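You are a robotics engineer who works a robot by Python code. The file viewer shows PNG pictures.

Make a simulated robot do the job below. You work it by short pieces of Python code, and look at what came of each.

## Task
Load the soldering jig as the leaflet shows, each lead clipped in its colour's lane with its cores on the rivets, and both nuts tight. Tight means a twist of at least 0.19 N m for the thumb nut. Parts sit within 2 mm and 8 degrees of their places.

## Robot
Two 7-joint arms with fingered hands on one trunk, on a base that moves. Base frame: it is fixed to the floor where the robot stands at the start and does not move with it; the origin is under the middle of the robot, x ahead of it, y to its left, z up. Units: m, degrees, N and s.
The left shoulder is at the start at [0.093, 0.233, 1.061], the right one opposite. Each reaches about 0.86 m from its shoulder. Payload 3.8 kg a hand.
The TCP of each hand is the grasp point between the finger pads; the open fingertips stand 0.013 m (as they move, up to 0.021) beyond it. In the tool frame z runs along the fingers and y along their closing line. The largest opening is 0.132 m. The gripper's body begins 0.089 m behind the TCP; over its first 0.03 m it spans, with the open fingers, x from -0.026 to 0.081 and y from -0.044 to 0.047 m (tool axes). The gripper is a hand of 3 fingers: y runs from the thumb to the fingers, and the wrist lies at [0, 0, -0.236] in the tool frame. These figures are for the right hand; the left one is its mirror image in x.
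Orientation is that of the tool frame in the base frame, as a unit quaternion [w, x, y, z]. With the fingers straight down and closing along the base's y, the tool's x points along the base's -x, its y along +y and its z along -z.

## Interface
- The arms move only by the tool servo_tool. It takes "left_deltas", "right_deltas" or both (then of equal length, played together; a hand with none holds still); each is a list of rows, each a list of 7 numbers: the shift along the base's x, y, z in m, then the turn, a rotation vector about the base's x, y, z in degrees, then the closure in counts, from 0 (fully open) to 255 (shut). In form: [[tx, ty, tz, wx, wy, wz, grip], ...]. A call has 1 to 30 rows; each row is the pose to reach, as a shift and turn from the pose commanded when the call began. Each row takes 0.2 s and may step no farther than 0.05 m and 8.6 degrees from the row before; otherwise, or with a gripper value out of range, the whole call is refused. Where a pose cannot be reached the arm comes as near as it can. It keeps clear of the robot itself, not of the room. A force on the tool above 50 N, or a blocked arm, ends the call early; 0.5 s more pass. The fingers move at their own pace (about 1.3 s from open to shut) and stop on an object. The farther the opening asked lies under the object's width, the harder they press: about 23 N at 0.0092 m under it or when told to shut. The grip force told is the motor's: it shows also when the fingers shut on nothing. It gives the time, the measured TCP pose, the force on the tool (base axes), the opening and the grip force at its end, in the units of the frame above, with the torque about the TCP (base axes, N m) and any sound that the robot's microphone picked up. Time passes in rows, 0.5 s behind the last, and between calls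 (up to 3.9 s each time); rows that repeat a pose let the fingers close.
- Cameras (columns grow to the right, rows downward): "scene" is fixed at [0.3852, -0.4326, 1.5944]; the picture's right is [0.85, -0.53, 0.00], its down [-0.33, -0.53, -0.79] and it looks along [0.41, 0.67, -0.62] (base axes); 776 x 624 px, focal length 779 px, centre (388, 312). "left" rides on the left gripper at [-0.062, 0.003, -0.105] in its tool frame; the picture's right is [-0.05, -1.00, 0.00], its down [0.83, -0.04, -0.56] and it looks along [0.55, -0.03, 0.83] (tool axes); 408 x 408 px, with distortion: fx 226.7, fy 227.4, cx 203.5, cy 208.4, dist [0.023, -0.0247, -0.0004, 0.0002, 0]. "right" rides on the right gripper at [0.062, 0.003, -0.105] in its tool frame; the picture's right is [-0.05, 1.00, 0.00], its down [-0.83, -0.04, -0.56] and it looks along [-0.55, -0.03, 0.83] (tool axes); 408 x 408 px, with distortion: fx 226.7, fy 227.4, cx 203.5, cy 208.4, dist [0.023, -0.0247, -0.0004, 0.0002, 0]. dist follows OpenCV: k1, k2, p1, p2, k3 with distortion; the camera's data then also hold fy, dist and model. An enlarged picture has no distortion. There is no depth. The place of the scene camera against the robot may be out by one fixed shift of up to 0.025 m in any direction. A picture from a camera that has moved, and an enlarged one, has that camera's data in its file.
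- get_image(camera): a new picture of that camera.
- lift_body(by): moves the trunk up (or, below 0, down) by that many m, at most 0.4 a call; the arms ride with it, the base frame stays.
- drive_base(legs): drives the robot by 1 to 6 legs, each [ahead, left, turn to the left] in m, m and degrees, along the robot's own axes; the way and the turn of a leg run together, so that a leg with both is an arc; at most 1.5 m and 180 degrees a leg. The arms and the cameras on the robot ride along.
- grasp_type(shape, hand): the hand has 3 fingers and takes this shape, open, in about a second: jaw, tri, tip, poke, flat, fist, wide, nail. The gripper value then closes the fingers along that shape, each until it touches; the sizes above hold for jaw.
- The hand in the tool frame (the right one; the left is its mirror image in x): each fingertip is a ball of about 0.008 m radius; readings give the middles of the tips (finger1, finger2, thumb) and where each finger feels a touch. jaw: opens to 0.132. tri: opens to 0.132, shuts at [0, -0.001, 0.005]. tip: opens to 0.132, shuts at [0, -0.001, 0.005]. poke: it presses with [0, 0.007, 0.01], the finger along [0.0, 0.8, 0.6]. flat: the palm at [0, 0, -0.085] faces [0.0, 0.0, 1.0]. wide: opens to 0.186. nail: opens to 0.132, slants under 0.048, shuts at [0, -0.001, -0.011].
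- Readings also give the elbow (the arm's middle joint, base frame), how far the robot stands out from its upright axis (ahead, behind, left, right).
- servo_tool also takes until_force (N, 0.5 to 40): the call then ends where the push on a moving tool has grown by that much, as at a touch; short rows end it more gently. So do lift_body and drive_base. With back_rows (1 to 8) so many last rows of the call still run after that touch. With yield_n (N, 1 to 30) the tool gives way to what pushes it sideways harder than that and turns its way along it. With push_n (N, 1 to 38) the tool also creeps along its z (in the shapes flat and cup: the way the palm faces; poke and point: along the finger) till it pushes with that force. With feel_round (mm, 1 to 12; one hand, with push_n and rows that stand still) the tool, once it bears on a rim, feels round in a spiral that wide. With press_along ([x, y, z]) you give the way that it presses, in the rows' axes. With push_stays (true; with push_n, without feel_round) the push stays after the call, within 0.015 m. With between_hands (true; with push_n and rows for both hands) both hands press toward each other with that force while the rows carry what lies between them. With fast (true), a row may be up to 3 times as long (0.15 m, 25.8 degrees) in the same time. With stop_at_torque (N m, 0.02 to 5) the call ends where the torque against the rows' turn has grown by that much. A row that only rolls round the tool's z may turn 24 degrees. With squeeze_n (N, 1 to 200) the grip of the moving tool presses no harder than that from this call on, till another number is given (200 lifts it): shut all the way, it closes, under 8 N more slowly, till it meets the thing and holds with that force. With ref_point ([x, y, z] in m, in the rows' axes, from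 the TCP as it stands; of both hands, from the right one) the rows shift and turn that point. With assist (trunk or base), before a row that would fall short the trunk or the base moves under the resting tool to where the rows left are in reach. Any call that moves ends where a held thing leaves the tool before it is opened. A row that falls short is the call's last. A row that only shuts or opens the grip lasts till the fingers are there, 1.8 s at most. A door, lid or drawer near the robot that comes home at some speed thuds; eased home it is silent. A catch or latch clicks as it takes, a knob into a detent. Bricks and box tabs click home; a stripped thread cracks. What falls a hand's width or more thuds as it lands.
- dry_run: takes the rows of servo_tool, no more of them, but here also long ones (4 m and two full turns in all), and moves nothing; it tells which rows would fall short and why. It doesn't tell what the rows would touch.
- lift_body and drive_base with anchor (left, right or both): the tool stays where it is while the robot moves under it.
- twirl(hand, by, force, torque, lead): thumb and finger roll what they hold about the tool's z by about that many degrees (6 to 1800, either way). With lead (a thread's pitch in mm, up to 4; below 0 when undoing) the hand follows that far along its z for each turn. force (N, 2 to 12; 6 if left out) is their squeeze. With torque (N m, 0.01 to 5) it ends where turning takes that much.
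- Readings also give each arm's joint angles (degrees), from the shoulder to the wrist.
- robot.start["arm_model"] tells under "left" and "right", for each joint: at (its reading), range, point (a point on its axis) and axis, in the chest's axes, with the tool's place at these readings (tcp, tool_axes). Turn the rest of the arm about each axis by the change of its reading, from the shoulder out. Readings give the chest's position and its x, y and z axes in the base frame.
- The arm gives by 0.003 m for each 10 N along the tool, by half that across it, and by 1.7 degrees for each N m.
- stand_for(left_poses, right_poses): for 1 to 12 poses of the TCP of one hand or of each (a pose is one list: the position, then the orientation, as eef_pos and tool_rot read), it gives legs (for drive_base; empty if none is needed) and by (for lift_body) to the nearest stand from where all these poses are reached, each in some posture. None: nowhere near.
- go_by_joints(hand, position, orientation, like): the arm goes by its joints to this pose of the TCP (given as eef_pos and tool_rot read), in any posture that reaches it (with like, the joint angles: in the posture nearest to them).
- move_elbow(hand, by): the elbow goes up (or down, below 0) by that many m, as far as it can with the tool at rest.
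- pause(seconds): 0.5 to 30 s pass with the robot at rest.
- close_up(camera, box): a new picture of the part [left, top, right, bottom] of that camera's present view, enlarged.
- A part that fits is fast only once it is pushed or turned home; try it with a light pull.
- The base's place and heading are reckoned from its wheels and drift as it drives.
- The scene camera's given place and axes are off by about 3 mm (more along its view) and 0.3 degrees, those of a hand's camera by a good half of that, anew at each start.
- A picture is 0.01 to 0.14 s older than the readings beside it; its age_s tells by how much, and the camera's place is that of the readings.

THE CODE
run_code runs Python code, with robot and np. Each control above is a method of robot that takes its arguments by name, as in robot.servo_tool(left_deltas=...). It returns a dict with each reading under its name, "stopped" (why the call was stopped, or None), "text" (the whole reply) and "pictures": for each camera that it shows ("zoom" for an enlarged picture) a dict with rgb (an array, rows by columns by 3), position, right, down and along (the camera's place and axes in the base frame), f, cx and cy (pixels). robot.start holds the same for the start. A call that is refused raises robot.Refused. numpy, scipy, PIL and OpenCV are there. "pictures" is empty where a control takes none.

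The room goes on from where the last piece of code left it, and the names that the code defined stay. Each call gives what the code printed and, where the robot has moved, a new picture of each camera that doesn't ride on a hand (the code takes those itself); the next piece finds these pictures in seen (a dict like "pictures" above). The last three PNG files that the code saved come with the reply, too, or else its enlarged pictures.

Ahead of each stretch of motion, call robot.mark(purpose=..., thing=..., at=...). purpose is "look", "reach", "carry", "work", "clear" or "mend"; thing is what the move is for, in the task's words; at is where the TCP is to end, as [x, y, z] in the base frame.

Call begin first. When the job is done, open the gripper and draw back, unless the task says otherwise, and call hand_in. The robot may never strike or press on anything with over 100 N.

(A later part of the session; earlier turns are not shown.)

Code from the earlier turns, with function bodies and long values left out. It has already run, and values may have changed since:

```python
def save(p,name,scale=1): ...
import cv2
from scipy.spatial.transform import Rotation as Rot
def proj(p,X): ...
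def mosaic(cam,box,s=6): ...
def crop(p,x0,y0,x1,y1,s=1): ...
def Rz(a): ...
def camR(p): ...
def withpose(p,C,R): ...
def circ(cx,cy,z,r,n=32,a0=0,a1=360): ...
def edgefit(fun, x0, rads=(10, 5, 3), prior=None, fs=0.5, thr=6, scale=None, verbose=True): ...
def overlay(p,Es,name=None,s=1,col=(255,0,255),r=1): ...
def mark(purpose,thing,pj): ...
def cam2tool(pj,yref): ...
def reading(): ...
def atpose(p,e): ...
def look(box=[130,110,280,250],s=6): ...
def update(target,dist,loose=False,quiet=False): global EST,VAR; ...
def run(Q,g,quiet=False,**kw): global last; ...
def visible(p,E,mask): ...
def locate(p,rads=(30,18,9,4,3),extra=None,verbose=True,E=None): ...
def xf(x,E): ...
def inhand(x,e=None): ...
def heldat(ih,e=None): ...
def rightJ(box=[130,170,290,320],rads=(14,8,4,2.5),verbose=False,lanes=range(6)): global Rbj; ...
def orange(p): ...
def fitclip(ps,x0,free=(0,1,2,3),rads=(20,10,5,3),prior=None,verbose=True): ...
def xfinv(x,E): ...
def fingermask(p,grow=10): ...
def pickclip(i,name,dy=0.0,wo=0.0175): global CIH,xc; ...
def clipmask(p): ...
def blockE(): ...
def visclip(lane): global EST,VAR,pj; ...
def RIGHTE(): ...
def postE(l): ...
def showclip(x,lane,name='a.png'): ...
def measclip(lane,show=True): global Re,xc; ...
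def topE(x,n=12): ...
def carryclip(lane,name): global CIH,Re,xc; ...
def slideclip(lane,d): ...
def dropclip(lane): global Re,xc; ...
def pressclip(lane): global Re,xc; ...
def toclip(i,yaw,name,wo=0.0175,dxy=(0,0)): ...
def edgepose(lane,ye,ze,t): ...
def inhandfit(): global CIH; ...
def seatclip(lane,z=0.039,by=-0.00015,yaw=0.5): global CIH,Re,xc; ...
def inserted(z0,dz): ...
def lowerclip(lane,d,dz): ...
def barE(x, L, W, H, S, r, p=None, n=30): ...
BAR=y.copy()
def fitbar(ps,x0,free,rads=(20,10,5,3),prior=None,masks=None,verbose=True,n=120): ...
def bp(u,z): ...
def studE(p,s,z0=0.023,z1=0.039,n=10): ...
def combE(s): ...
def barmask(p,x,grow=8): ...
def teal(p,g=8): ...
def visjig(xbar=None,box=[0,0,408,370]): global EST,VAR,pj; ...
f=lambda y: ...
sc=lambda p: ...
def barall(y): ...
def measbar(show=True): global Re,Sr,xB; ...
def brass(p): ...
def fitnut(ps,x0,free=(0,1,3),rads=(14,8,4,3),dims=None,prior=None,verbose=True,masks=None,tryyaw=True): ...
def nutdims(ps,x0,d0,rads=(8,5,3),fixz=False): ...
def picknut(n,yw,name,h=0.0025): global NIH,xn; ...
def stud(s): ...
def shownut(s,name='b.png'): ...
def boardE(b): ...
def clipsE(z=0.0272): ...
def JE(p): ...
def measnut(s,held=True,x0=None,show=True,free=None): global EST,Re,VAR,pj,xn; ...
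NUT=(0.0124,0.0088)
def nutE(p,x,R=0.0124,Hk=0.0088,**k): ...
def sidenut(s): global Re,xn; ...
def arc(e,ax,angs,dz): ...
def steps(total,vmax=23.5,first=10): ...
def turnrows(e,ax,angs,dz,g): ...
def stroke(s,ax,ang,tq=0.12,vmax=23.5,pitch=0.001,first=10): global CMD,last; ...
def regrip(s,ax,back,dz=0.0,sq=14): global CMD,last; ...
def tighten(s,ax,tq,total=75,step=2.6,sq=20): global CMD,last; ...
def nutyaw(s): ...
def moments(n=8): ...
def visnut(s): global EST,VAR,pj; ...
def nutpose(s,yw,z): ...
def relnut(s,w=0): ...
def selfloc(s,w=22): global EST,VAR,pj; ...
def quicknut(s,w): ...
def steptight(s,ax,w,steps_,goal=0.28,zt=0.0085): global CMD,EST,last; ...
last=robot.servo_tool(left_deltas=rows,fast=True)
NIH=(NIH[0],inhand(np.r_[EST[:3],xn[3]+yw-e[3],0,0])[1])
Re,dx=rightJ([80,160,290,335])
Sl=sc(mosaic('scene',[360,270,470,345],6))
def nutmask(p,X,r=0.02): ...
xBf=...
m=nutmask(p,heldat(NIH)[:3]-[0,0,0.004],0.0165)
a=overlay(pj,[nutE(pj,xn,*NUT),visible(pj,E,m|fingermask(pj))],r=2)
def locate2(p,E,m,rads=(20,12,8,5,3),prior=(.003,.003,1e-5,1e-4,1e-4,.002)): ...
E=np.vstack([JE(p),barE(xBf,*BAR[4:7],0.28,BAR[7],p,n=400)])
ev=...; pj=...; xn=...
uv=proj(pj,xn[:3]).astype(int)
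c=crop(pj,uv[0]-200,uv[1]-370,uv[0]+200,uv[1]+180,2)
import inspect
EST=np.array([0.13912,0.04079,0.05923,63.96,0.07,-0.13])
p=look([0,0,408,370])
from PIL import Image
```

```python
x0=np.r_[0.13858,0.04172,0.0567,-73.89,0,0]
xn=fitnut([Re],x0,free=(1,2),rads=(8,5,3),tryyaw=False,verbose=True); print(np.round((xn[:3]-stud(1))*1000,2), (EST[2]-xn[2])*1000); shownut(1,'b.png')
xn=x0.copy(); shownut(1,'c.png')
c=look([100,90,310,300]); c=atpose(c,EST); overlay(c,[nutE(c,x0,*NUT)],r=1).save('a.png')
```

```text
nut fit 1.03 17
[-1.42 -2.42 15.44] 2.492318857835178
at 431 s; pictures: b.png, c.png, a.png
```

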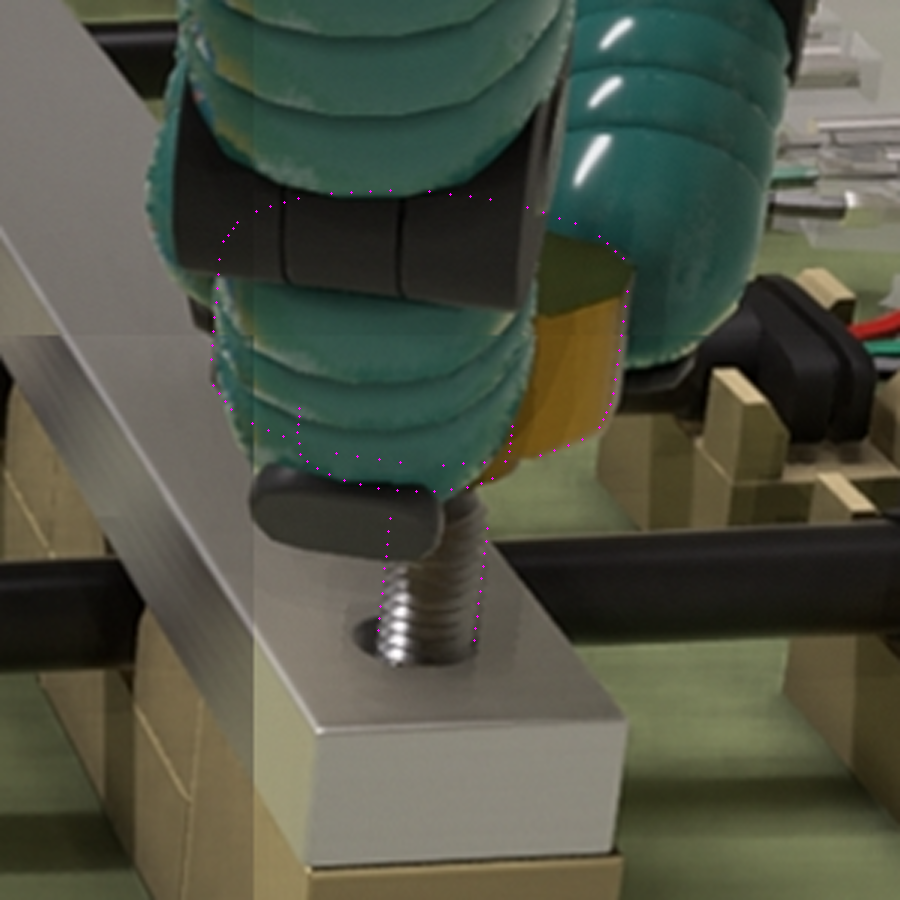

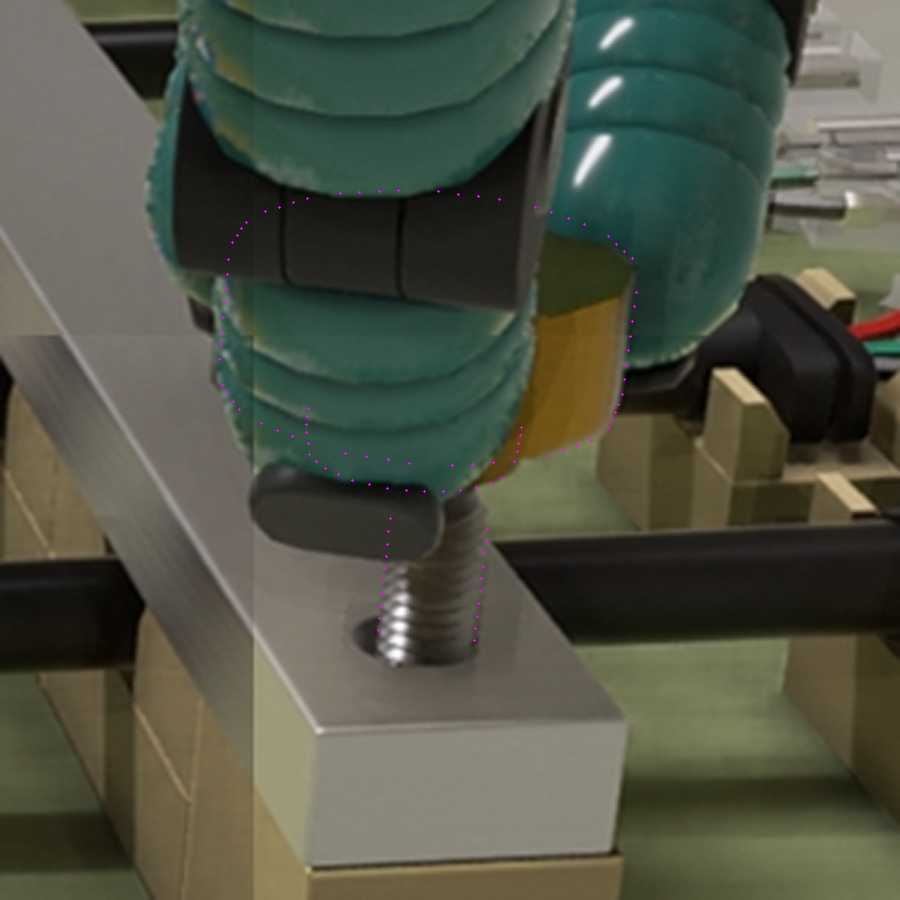

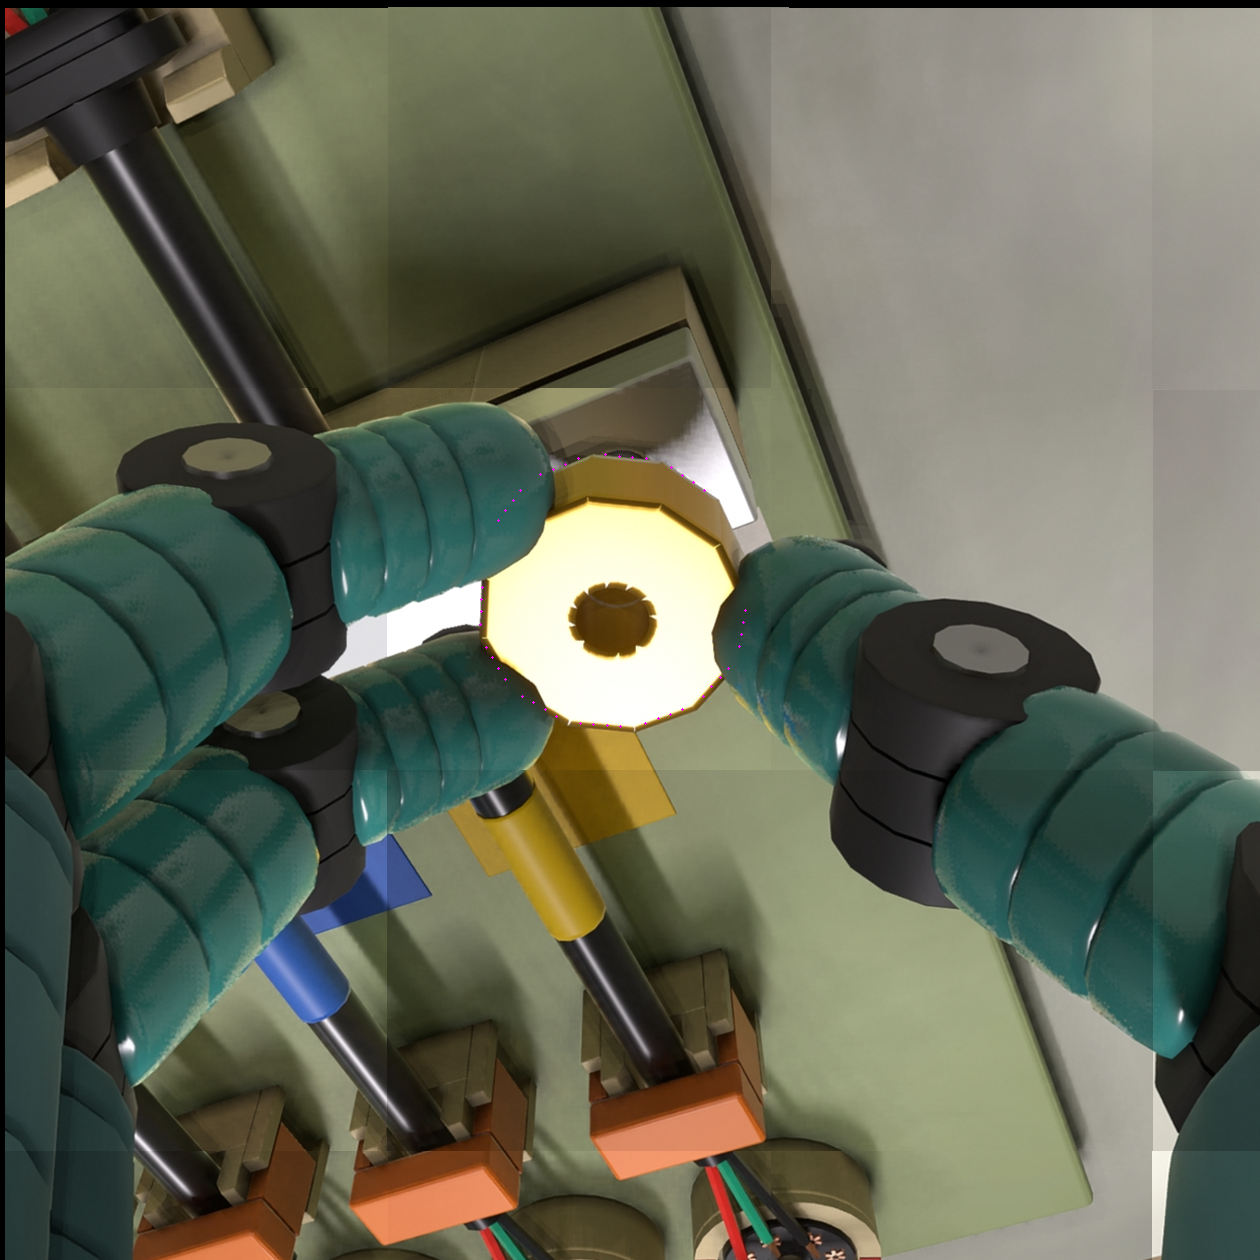

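```python
e0=EST.copy(); sh=np.array([0.0014,0.0020,0,0,0,0])
zs=[0,0,-0.0015,-0.003,-0.0045,-0.006,-0.0075,-0.009,-0.0103]
Q=[e0+sh+[0,0,z,0,0,0] for z in zs]
mark('carry','thumb nut',Q[-1]); r=run(Q,255,until_force=3); print(r['left_moment'],r['left_touch'])
Re,dx=rightJ([80,160,290,335]); xn=fitnut([Re],np.r_[stud(1)[:2],EST[2]-0.0025,-73.89,0,0],free=(1,2),rads=(10,6,3),tryyaw=False,verbose=True); print(np.round((xn[:3]-stud(1))*1000,2), (EST[2]-xn[2])*1000); shownut(1)
```

```text
t=433 [141.7  43.2  49.8  63.7  -0.   -0.1] err [ 1.2  0.4  0.9 -0.3 -0.1  0. ] w=16.8 grip=13.8 F=[0.9, -0.9, 2.0] [121   3 -64  49  83 -97 135] {'left_touch': [[-0.0093, 0.0102, 0.0055], [0.0072, 0.0104, 0.0049], [-0.0014, -0.0091, 0.0032]]}
[0.0, 0.04, 0.0] [[-0.0093, 0.0102, 0.0055], [0.0072, 0.0104, 0.0049], [-0.0014, -0.0091, 0.0032]]
nut fit 1.12 22
[ 0.   -0.21  6.26] 2.275570548515425
at 433 s; pictures: scene, b.png
```

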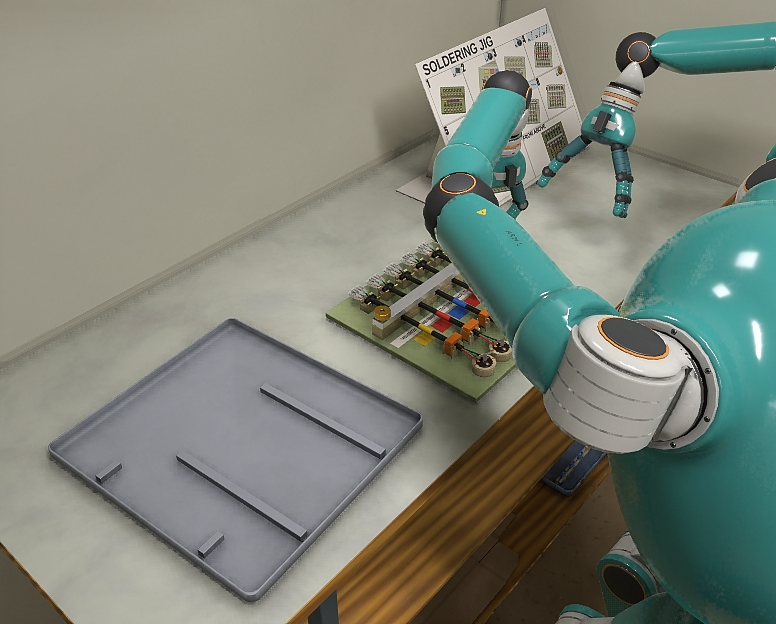

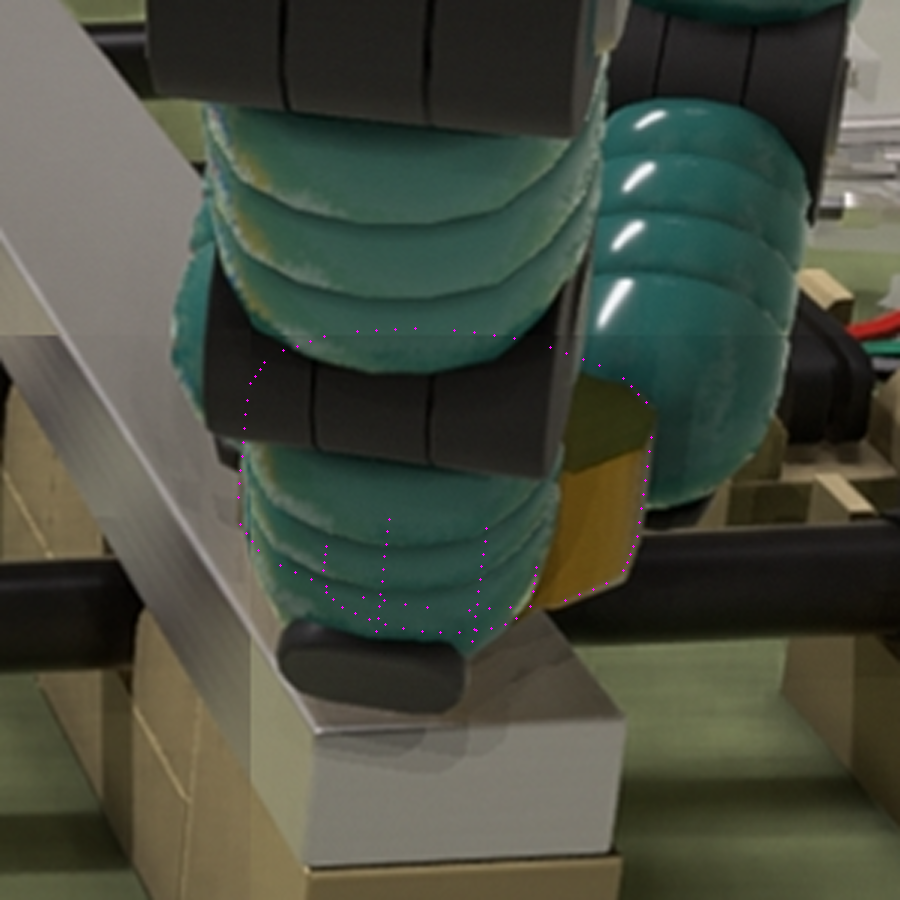

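```python
CMD=Q[-1].copy(); 
Et=CMD.copy(); Et[2]=0.0498
p=atpose(look([0,0,408,370]),Et); m=np.zeros(p['rgb'].shape[:2],np.uint8); uv=proj(p,stud(1)+[0,0,0.006]); cv2.circle(m,(int(uv[0]),int(uv[1])),185,1,-1)
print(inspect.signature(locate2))
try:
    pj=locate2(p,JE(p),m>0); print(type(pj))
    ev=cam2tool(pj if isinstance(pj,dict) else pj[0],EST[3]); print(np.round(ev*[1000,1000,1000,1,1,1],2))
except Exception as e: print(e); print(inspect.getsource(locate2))
print(np.round(CMD*[1000,1000,1000,1,1,1],2))
```

```text
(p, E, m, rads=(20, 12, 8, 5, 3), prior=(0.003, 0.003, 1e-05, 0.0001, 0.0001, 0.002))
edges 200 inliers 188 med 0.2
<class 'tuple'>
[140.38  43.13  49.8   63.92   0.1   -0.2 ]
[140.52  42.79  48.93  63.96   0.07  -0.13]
at 433 s; pictures: 5262_zoom.png, 5263_zoom.png, 5264_zoom.png
```

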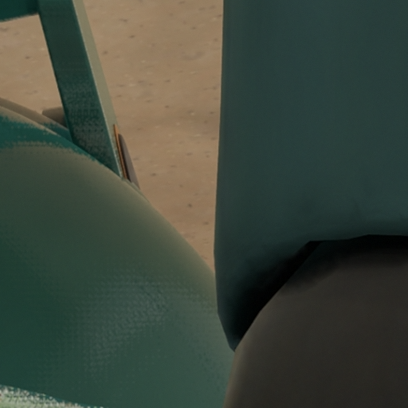

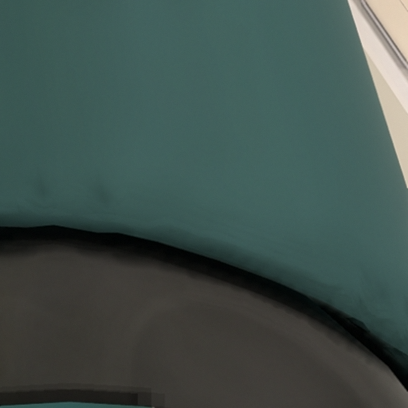

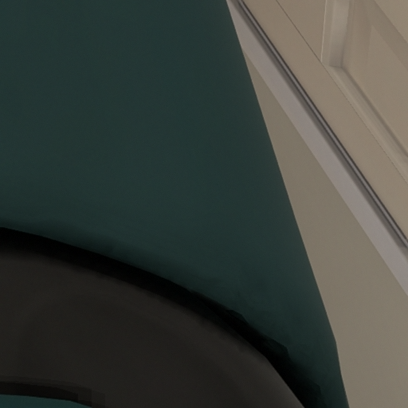

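```python
ax=np.array([0.1401,0.0433,0]); stroke(1,ax,294)
def side2(s):
    global Re,xn
    Re,dx=rightJ([80,160,290,335]); xn=fitnut([Re],np.r_[stud(s)[:2],ZT,NW,0,0],free=(1,2),rads=(10,6,3),tryyaw=False,verbose=True); print('nut',np.round((xn[:3]-stud(s))*1000,2),'TCP above', round((EST[2]-xn[2])*1000,2)); shownut(s)
ZT=0.0413+0.00626-0.00082; NW=-73.89-294; side2(1)
```

```text
t=436 [ 142.4   44.2   49.  -230.     0.    -0.3] err [ 1.7  0.7  0.9  0.1 -0.1 -0.3] w=16.6 grip=14.4 F=[-0.6, 0.0, 1.1] [ 123    4  -69   50   88  -94 -158] {'left_touch': [[-0.0083, 0.0102, 0.0046], [0.0068, 0.0096, 0.005], [-0.0003, -0.0114, 0.0038]]}
[0.02, 0.0, 0.03]
nut fit 0.87 37
nut [ 0.   -0.03  5.33] TCP above 2.38
at 436 s; pictures: scene, b.png
```

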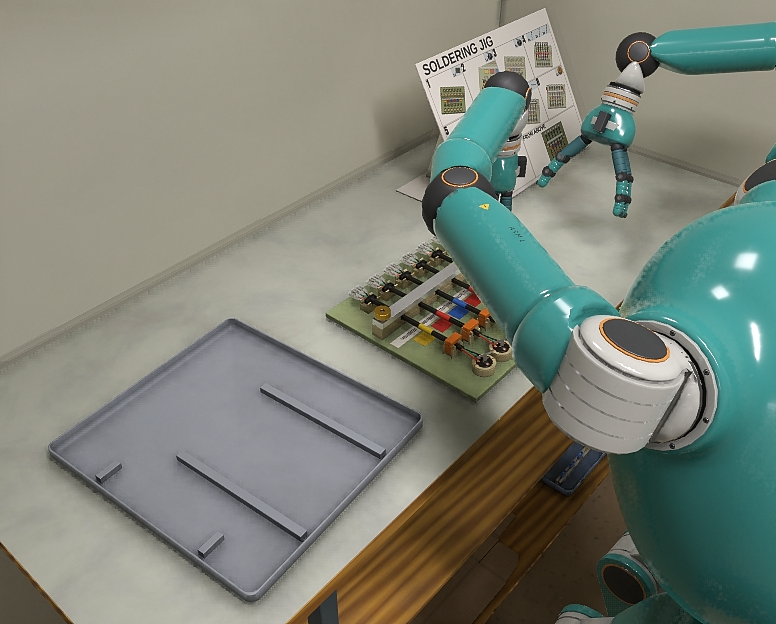

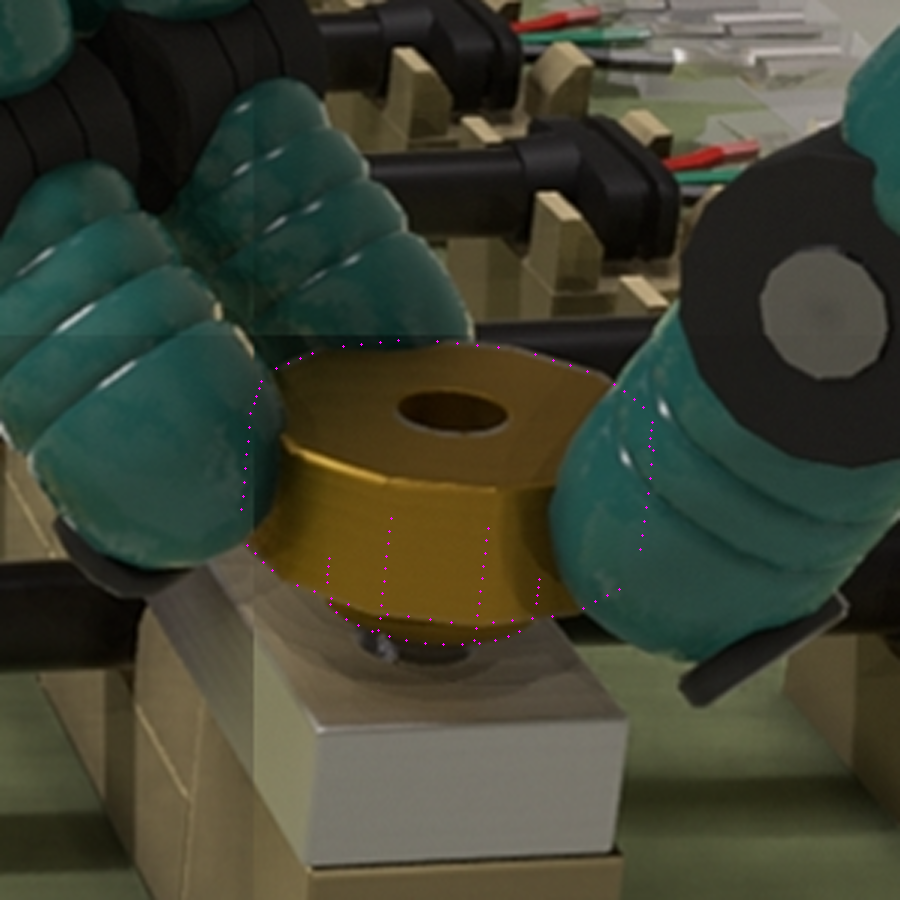

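```python
regrip(1,ax,318,dz=0.0003); print(last['left_touch']); stroke(1,ax,318)
if not last['stopped']:
    regrip(1,ax,318,dz=0.0); stroke(1,ax,318)
ZT=0.0413+0.00533-0.00177; NW-=636; side2(1); print(np.round(CMD*[1000,1000,1000,1,1,1],2))
```

```text
t=442 [142.   42.   48.6  87.7  -0.3  -0.2] err [ 1.3 -1.   0.2 -0.2 -0.4 -0.1] w=16.6 grip=9.9 F=[0.1, -1.3, -0.2] [122   3 -65  50  84 -97 160] {'left_mean force': [-0.76, -0.59, 0.37], 'left_touch': [[-0.0098, 0.0104, 0.0052], [0.0056, 0.0105, 0.0051], [0.0002, -0.0112, 0.0038]]}
[0.04, 0.02, 0.01]
[[-0.0098, 0.0104, 0.0052], [0.0056, 0.0105, 0.0051], [0.0002, -0.0112, 0.0038]]
t=446 [ 141.9   43.8   47.9 -229.8   -0.    -0.3] err [ 1.2  0.3  0.3  0.2 -0.2 -0.3] w=14.9 grip=10.1 F=[0.5, 0.1, 0.4] [ 123    4  -68   50   87  -95 -158] {'left_touch': [[-0.0085, 0.0098, 0.0065], [0.0076, 0.0099, 0.0049], [0.0001, -0.0114, 0.0038]]}
[0.0, 0.03, 0.0]
t=451 [142.2  43.4  48.1  88.1  -0.2  -0.2] err [ 1.5  0.4  0.6  0.1 -0.3 -0.1] w=14.9 grip=10.9 F=[0.7, -1.0, 0.2] [122   3 -66  50  85 -96 160] {'left_mean force': [0.79, 0.18, 0.22], 'left_touch': [[-0.0095, 0.0108, 0.0049], [0.0074, 0.0111, 0.0045], [0.001, -0.0093, 0.0037]]}
[-0.01, -0.03, 0.01]
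t=454 [ 142.5   44.2   47.7 -230.4    0.1   -0.2] err [ 1.7  0.7  1.1 -0.3 -0.1 -0.2] w=15.0 grip=14.3 F=[0.9, 1.5, -0.1] [ 122    3  -68   50   86  -95 -158] {'left_touch': [[-0.0092, 0.0114, 0.0046], [0.0072, 0.0107, 0.0039], [0.0, -0.0097, 0.0036]]}
[0.02, -0.01, 0.01]
nut fit 0.59 35
nut [0.   0.02 3.59] TCP above 2.84
[ 140.74   43.48   46.65 -230.04    0.15    0.01]
at 454 s; pictures: scene, b.png
```

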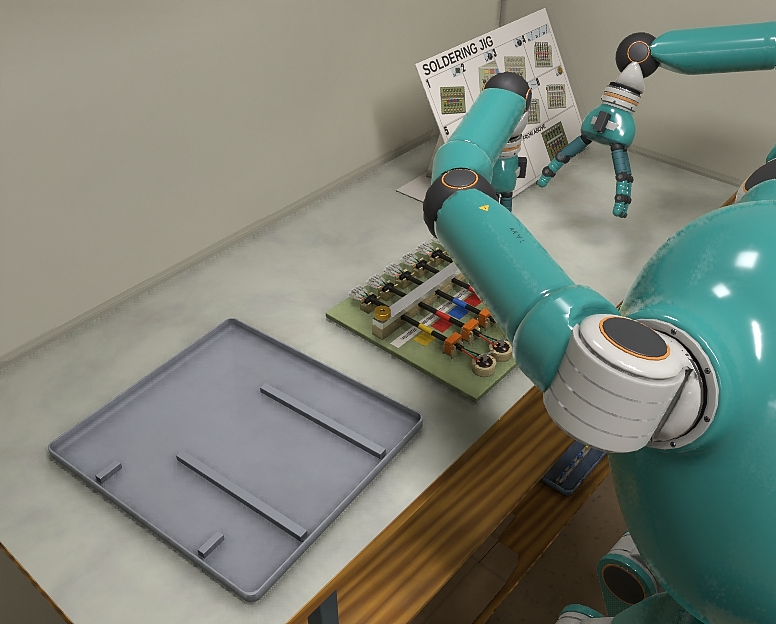

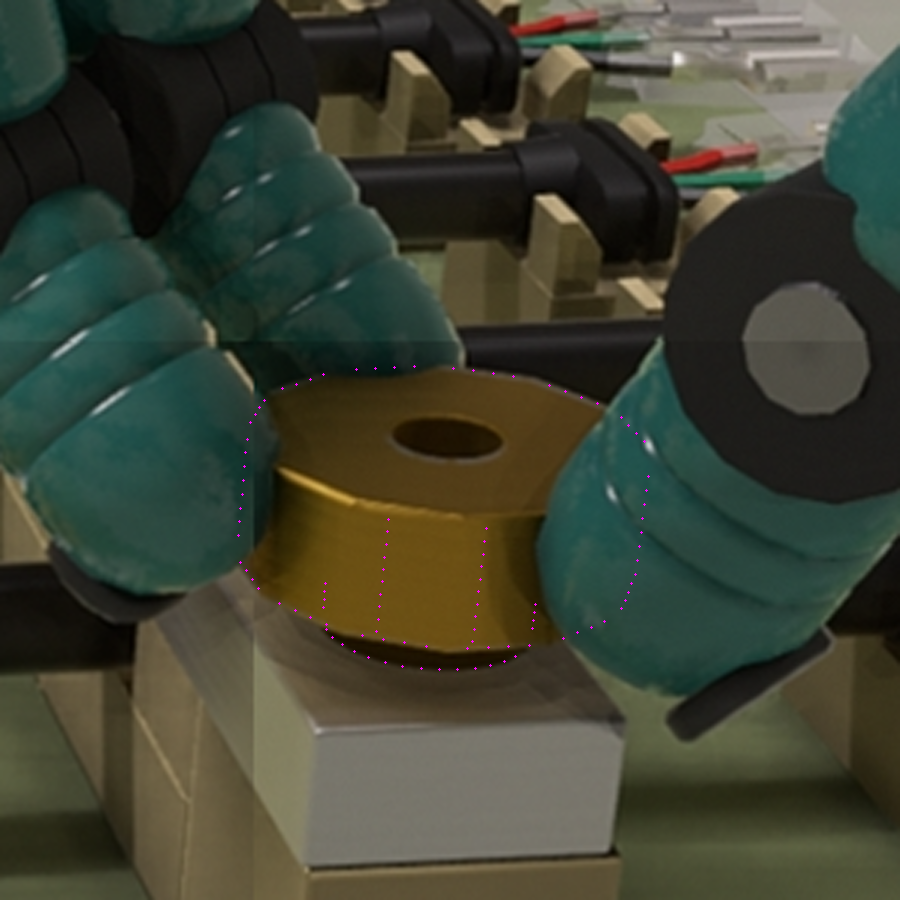

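```python
regrip(1,ax,318,dz=0.0); stroke(1,ax,318)
ZT=0.0413+0.00359-0.00088; NW-=318; side2(1); print(np.round(CMD*[1000,1000,1000,1,1,1],2))
Et=CMD.copy(); Et[2]+=0.0007
p=atpose(look([0,0,408,370]),Et); m=np.zeros(p['rgb'].shape[:2],np.uint8); uv=proj(p,stud(1)+[0,0,0.003]); cv2.circle(m,(int(uv[0]),int(uv[1])),185,1,-1)
pj=locate2(p,JE(p),m>0,prior=(0.003,0.003,0.002,0.0001,0.0001,0.002))[0]; ev=cam2tool(pj,EST[3]); print(np.round(ev*[1000,1000,1000,1,1,1],2))
overlay(pj,[JE(pj)],r=1).resize((1224,1110)).save('a.png')
```

```text
t=460 [142.1  43.2  46.9  87.7  -0.2  -0.2] err [ 1.4  0.2  0.3 -0.2 -0.3 -0.1] w=13.9 grip=10.2 F=[2.0, 0.3, 0.3] [122   3 -65  50  84 -97 160] {'left_mean force': [0.43, -0.03, 0.26], 'left_touch': [[-0.009, 0.0111, 0.0056], [0.0071, 0.0109, 0.0055], [0.0001, -0.0102, 0.0046]]}
[0.01, 0.02, 0.03]
t=464 [ 142.5   44.1   45.8 -230.2    0.    -0.4] err [ 1.7  0.6  0.1 -0.2 -0.1 -0.4] w=14.4 grip=14.1 F=[1.9, 1.2, 1.1] [ 122    4  -68   50   86  -95 -158] {'left_touch': [[-0.0088, 0.0101, 0.005], [0.0076, 0.0106, 0.0045], [0.0004, -0.0106, 0.004]]}
[-0.01, -0.03, 0.01]
nut fit 0.82 35
nut [0.   0.14 2.53] TCP above 2.01
[ 140.74   43.48   45.76 -230.04    0.15    0.01]
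edges 163 inliers 133 med 0.31
[ 141.31   43.01   45.89 -230.      0.06    0.  ]
at 463 s; pictures: scene, b.png, a.png
```

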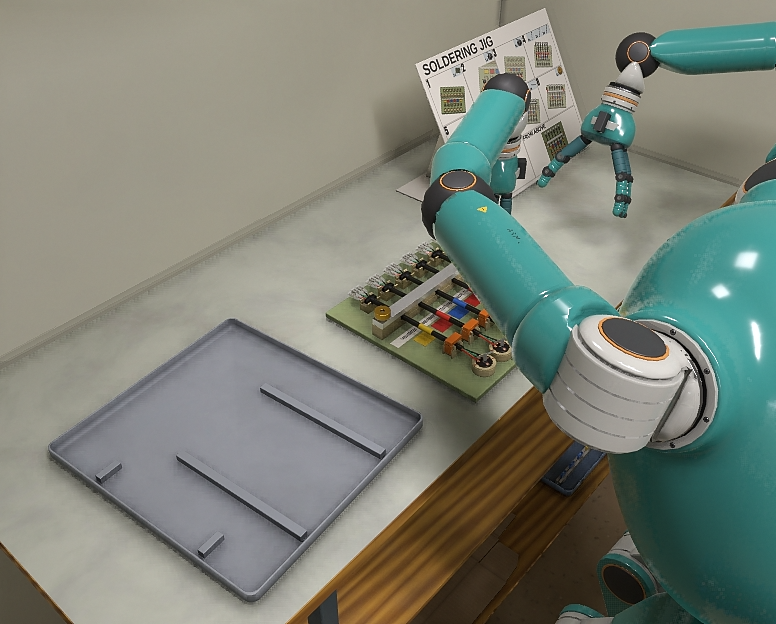

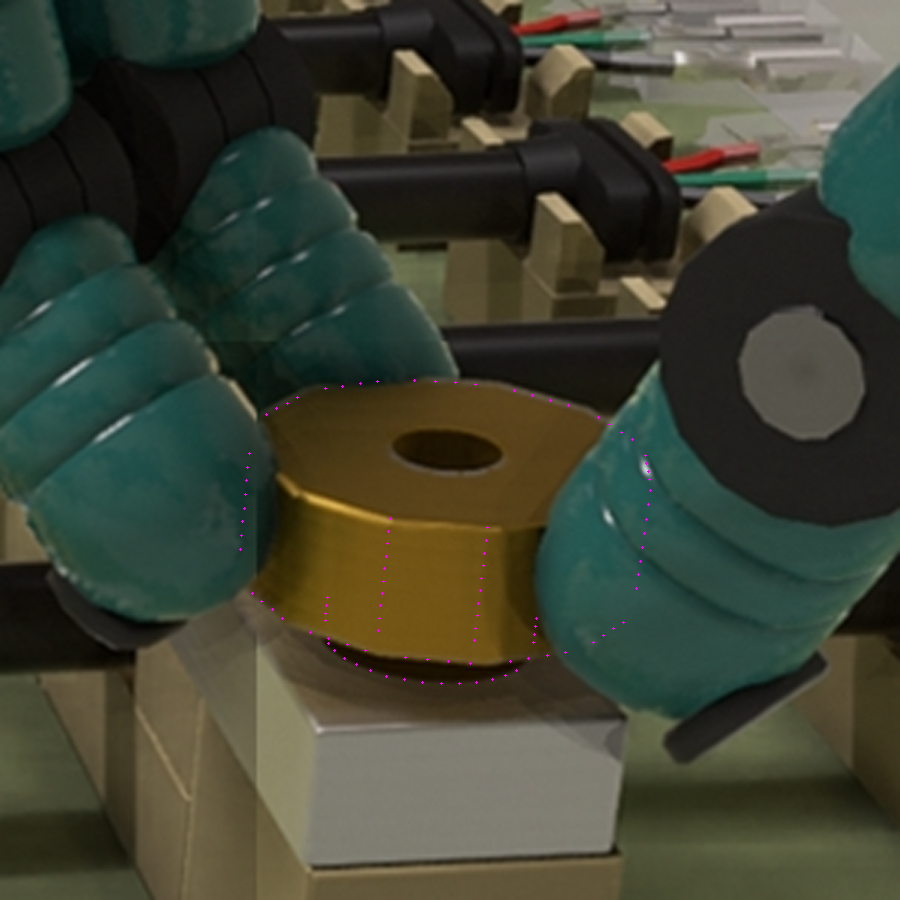

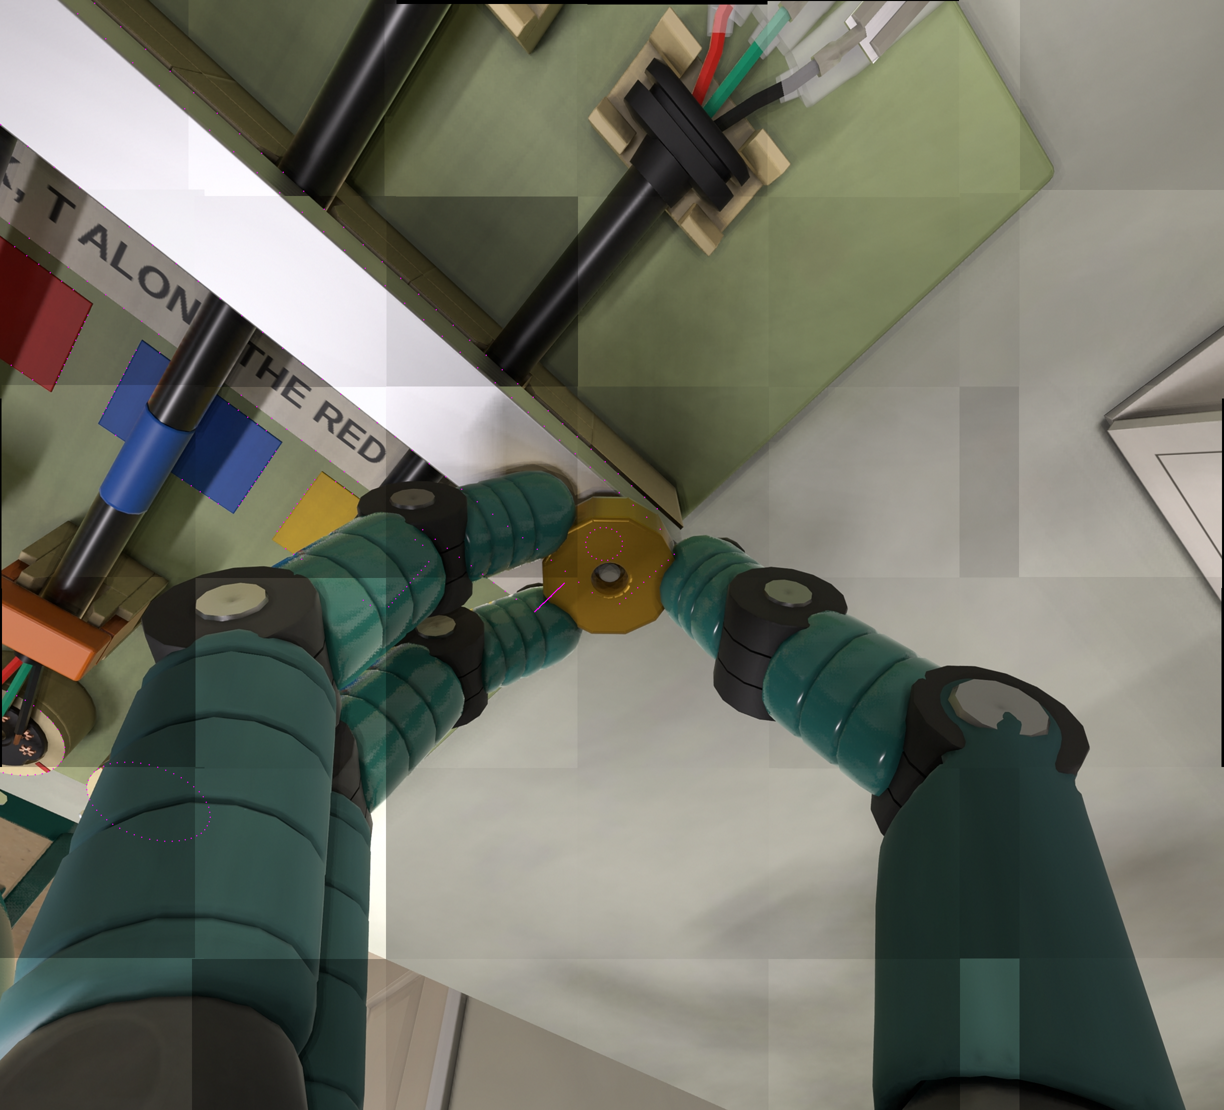

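```python
regrip(1,ax,260,dz=0.0003,sq=200); print(last['left_touch'])
A=-np.r_[10,33,56,79,99,114,114+5.8*np.arange(1,25)]
dz=np.maximum(A,-190)/360*0.001
Q,rows=turnrows(CMD,ax,A,dz,255); mark('work','thumb nut',Q[-1]); j0=last['left_joint angles'][6]
last=robot.servo_tool(left_deltas=rows,stop_at_torque=0.25)
a=last['left_joint angles'][6]-j0 if last['stopped'] else A[-1]
CMD=arc(CMD,ax,[a],[max(a,-190)/360*0.001])[0]; update(CMD,0.002,loose=True); print('turned',a,'moment',last['left_moment'],'heard',last.get('heard'))
ZT=0.0413+0.0021; NW+=a; side2(1)
p=look([120,110,290,270]); Image.fromarray(p['rgb']).save('a.png')
```

```text
t=469 [141.3  43.3  45.8  29.9  -0.3  -0.1] err [ 1.1  0.7 -0.3 -0.1 -0.2  0. ] w=16.7 grip=23.1 F=[1.1, 0.2, 0.6] [122   3 -66  50  85 -96 102] {'left_mean force': [0.65, 0.0, 0.45], 'left_touch': [[-0.0078, 0.0104, 0.0049], [0.0076, 0.0097, 0.0042], [0.0014, -0.0107, 0.0031]]}
[0.0, 0.04, 0.06]
[[-0.0078, 0.0104, 0.0049], [0.0076, 0.0097, 0.0042], [0.0014, -0.0107, 0.0031]]
t=475 [ 143.4   43.3   45.4 -223.2   -0.1   -0.1] err [ 2.7 -0.2 -0.2  0.  -0.2 -0.1] w=15.8 grip=23.0 F=[1.2, -0.4, -0.8] [ 123    3  -68   49   87  -95 -151] {'left_touch': [[-0.0091, 0.0112, 0.0048], [0.0075, 0.0088, 0.004], [0.0003, -0.0107, 0.0031]]}
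turned -253.2 moment [-0.02, -0.02, 0.16] heard None
nut fit 1.06 34
nut [0.   0.11 1.92] TCP above 2.16
at 475 s; pictures: scene, b.png, a.png
```

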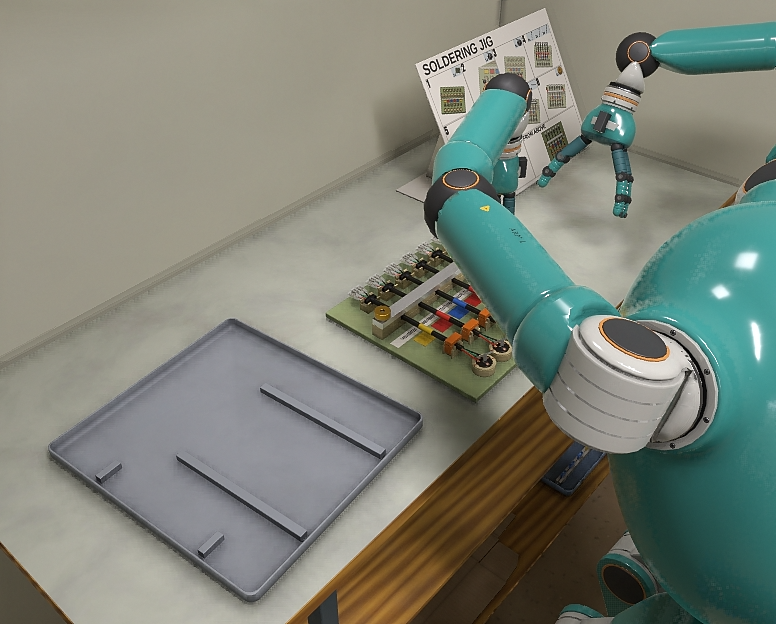

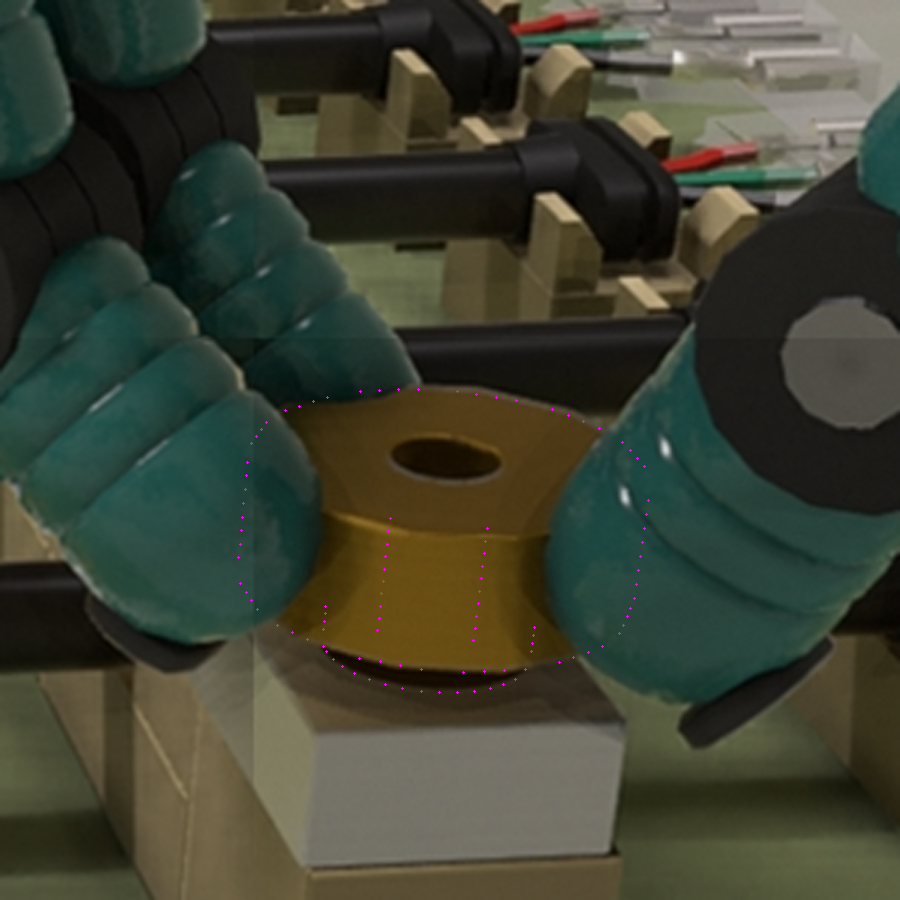

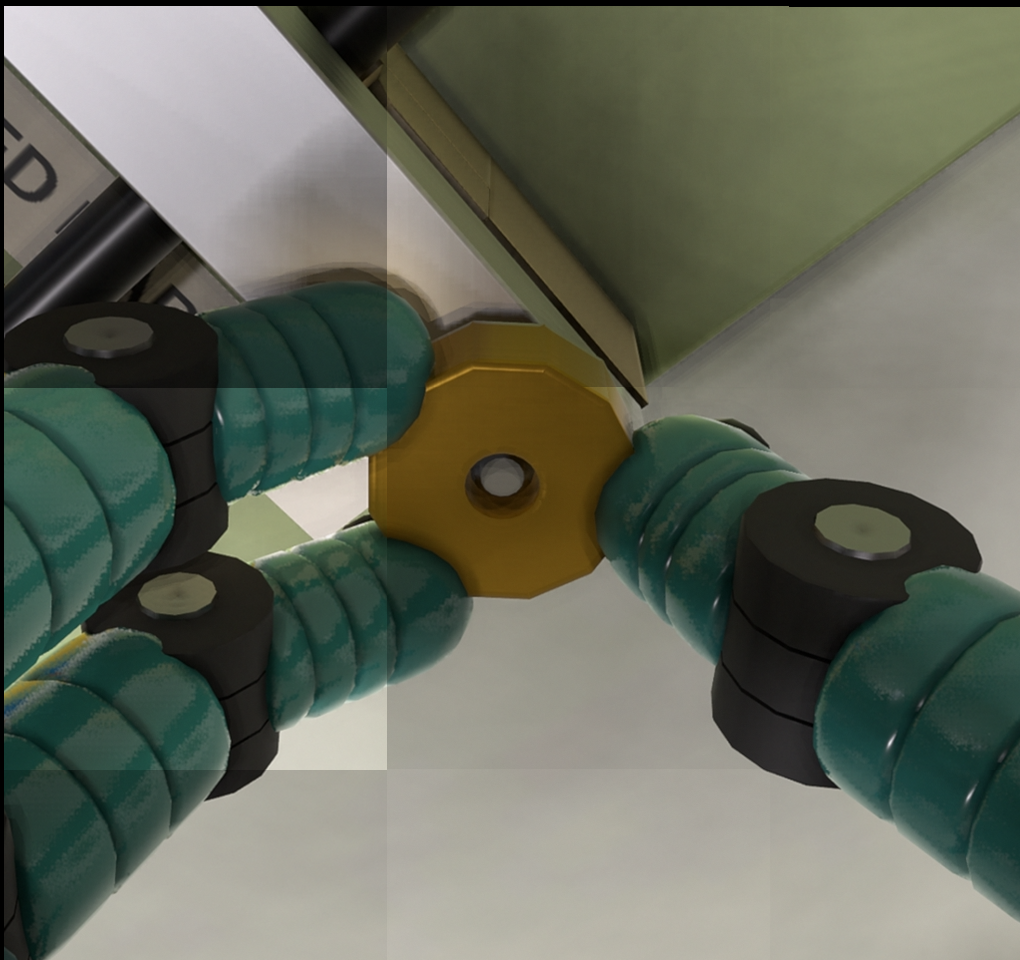

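```python
Et=CMD.copy(); Et[0]+=0.001
p=atpose(look([0,0,408,370]),Et); m=np.zeros(p['rgb'].shape[:2],np.uint8); uv=proj(p,stud(1)+[0,0,0.003]); cv2.circle(m,(int(uv[0]),int(uv[1])),185,1,-1)
pj=locate2(p,JE(p),m>0,prior=(0.003,0.003,0.002,0.0001,0.0001,0.002))[0]; ev=cam2tool(pj,EST[3]); print(np.round(ev*[1000,1000,1000,1,1,1],2)); print(np.round(CMD*[1000,1000,1000,1,1,1],2))
x=fitnut([pj],np.r_[stud(1)[:2],0.0434,NW,0,0],free=(0,1,3),rads=(14,8,5,3),verbose=True,tryyaw=True); print(np.round((x[:3]-stud(1))*1000,2),x[3],x[3]%30, 'expected if it followed',NW%30)
uv=proj(pj,stud(1)).astype(int); c=crop(pj,uv[0]-250,uv[1]-250,uv[0]+250,uv[1]+250,2); overlay(c,[nutE(c,x,*NUT)],r=1).save('a.png')
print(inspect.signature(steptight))
```

```text
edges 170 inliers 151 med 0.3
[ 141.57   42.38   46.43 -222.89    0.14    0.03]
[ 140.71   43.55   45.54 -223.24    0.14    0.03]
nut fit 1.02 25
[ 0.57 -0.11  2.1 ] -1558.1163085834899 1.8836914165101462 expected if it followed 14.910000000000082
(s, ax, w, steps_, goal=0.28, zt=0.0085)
at 475 s; pictures: a.png
```

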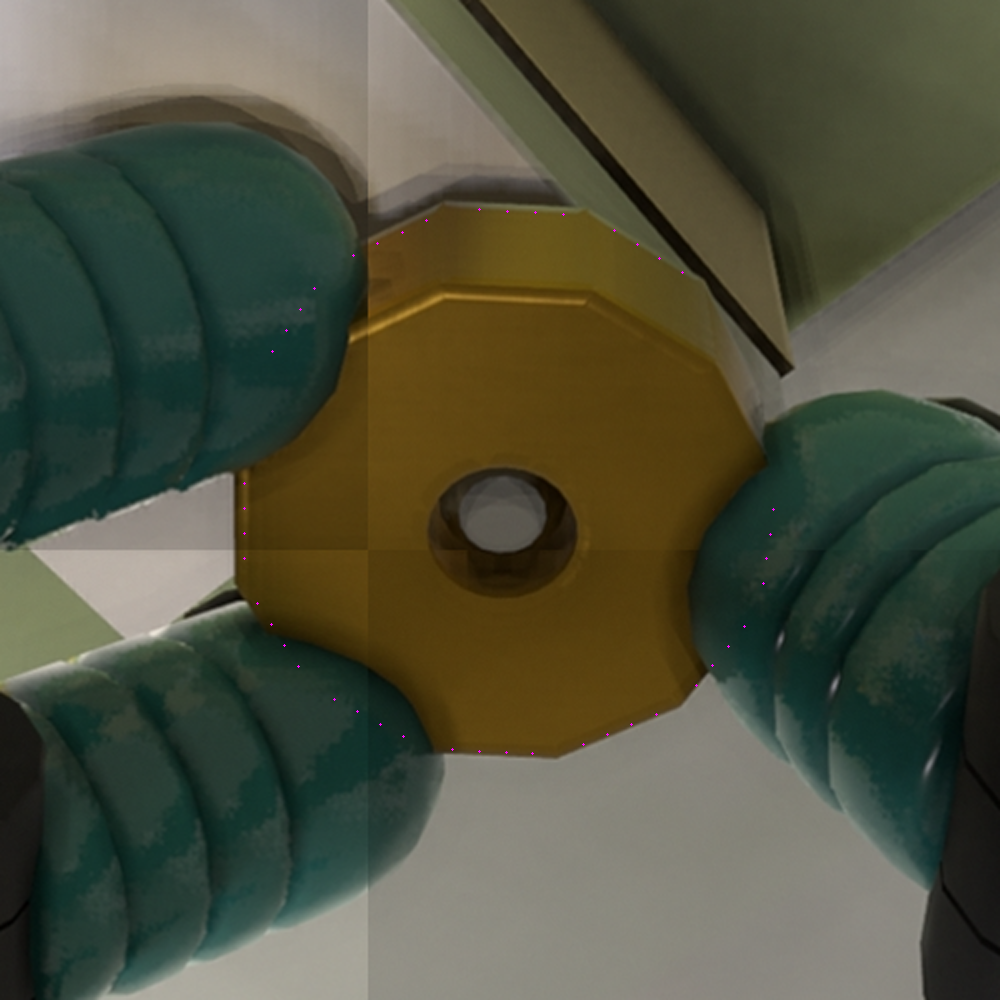

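```python
print(np.round(np.mean([reading() for _ in range(2)],0)*[1000,1000,1000,1,1,1],2))
for z in (0.0450,0.0455,0.0460,0.0465):
    Et=CMD.copy(); Et[0]+=0.001; Et[2]=z; q=atpose(p,Et)
    pj=locate2(q,JE(q),m>0)[0]; ev=cam2tool(pj,EST[3]); 
    x=fitnut([pj],np.r_[stud(1)[:2],0.0434,1.9,0,0],free=(0,1,3),rads=(14,8,5,3),verbose=True,tryyaw=False)
    print(np.round(ev*[1000,1000,1000,1,1,1],2),np.round((x[:3]-stud(1))*1000,2),round(x[3]%30,1),'nut from TCP (hand axes)',np.round(Rz(-ev[3])@(x[:3]-ev[:3])*1000,2))
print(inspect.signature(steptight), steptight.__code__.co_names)
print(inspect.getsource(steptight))
```

```text
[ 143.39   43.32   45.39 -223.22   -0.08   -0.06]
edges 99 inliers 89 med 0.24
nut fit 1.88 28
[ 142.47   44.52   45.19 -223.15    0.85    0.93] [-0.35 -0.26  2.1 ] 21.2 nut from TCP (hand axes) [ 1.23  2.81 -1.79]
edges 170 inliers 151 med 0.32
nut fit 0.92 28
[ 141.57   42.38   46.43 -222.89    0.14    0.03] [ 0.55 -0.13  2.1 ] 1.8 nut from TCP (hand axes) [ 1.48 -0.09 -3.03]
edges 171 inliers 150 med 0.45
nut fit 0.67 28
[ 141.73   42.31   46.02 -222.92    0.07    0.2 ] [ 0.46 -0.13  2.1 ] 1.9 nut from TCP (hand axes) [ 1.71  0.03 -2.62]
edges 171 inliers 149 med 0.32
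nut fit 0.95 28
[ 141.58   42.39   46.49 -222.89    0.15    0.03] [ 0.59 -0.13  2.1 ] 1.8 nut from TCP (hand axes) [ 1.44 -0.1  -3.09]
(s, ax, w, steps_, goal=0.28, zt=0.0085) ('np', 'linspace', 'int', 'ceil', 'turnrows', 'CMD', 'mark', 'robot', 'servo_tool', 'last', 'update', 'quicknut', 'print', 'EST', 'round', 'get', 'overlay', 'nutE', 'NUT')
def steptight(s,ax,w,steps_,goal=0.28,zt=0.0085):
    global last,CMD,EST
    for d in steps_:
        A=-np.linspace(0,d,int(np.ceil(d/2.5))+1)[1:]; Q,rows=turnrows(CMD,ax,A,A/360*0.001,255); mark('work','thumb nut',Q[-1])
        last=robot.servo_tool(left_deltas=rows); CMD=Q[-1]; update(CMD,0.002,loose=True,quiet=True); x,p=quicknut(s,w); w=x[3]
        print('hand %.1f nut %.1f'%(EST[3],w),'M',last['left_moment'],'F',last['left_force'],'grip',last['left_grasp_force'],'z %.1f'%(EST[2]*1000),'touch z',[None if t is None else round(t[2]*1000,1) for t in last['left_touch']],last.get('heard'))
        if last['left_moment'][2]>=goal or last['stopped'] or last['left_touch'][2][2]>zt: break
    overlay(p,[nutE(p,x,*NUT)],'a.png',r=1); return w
at 475 s; pictures: none, as the robot has not moved
```

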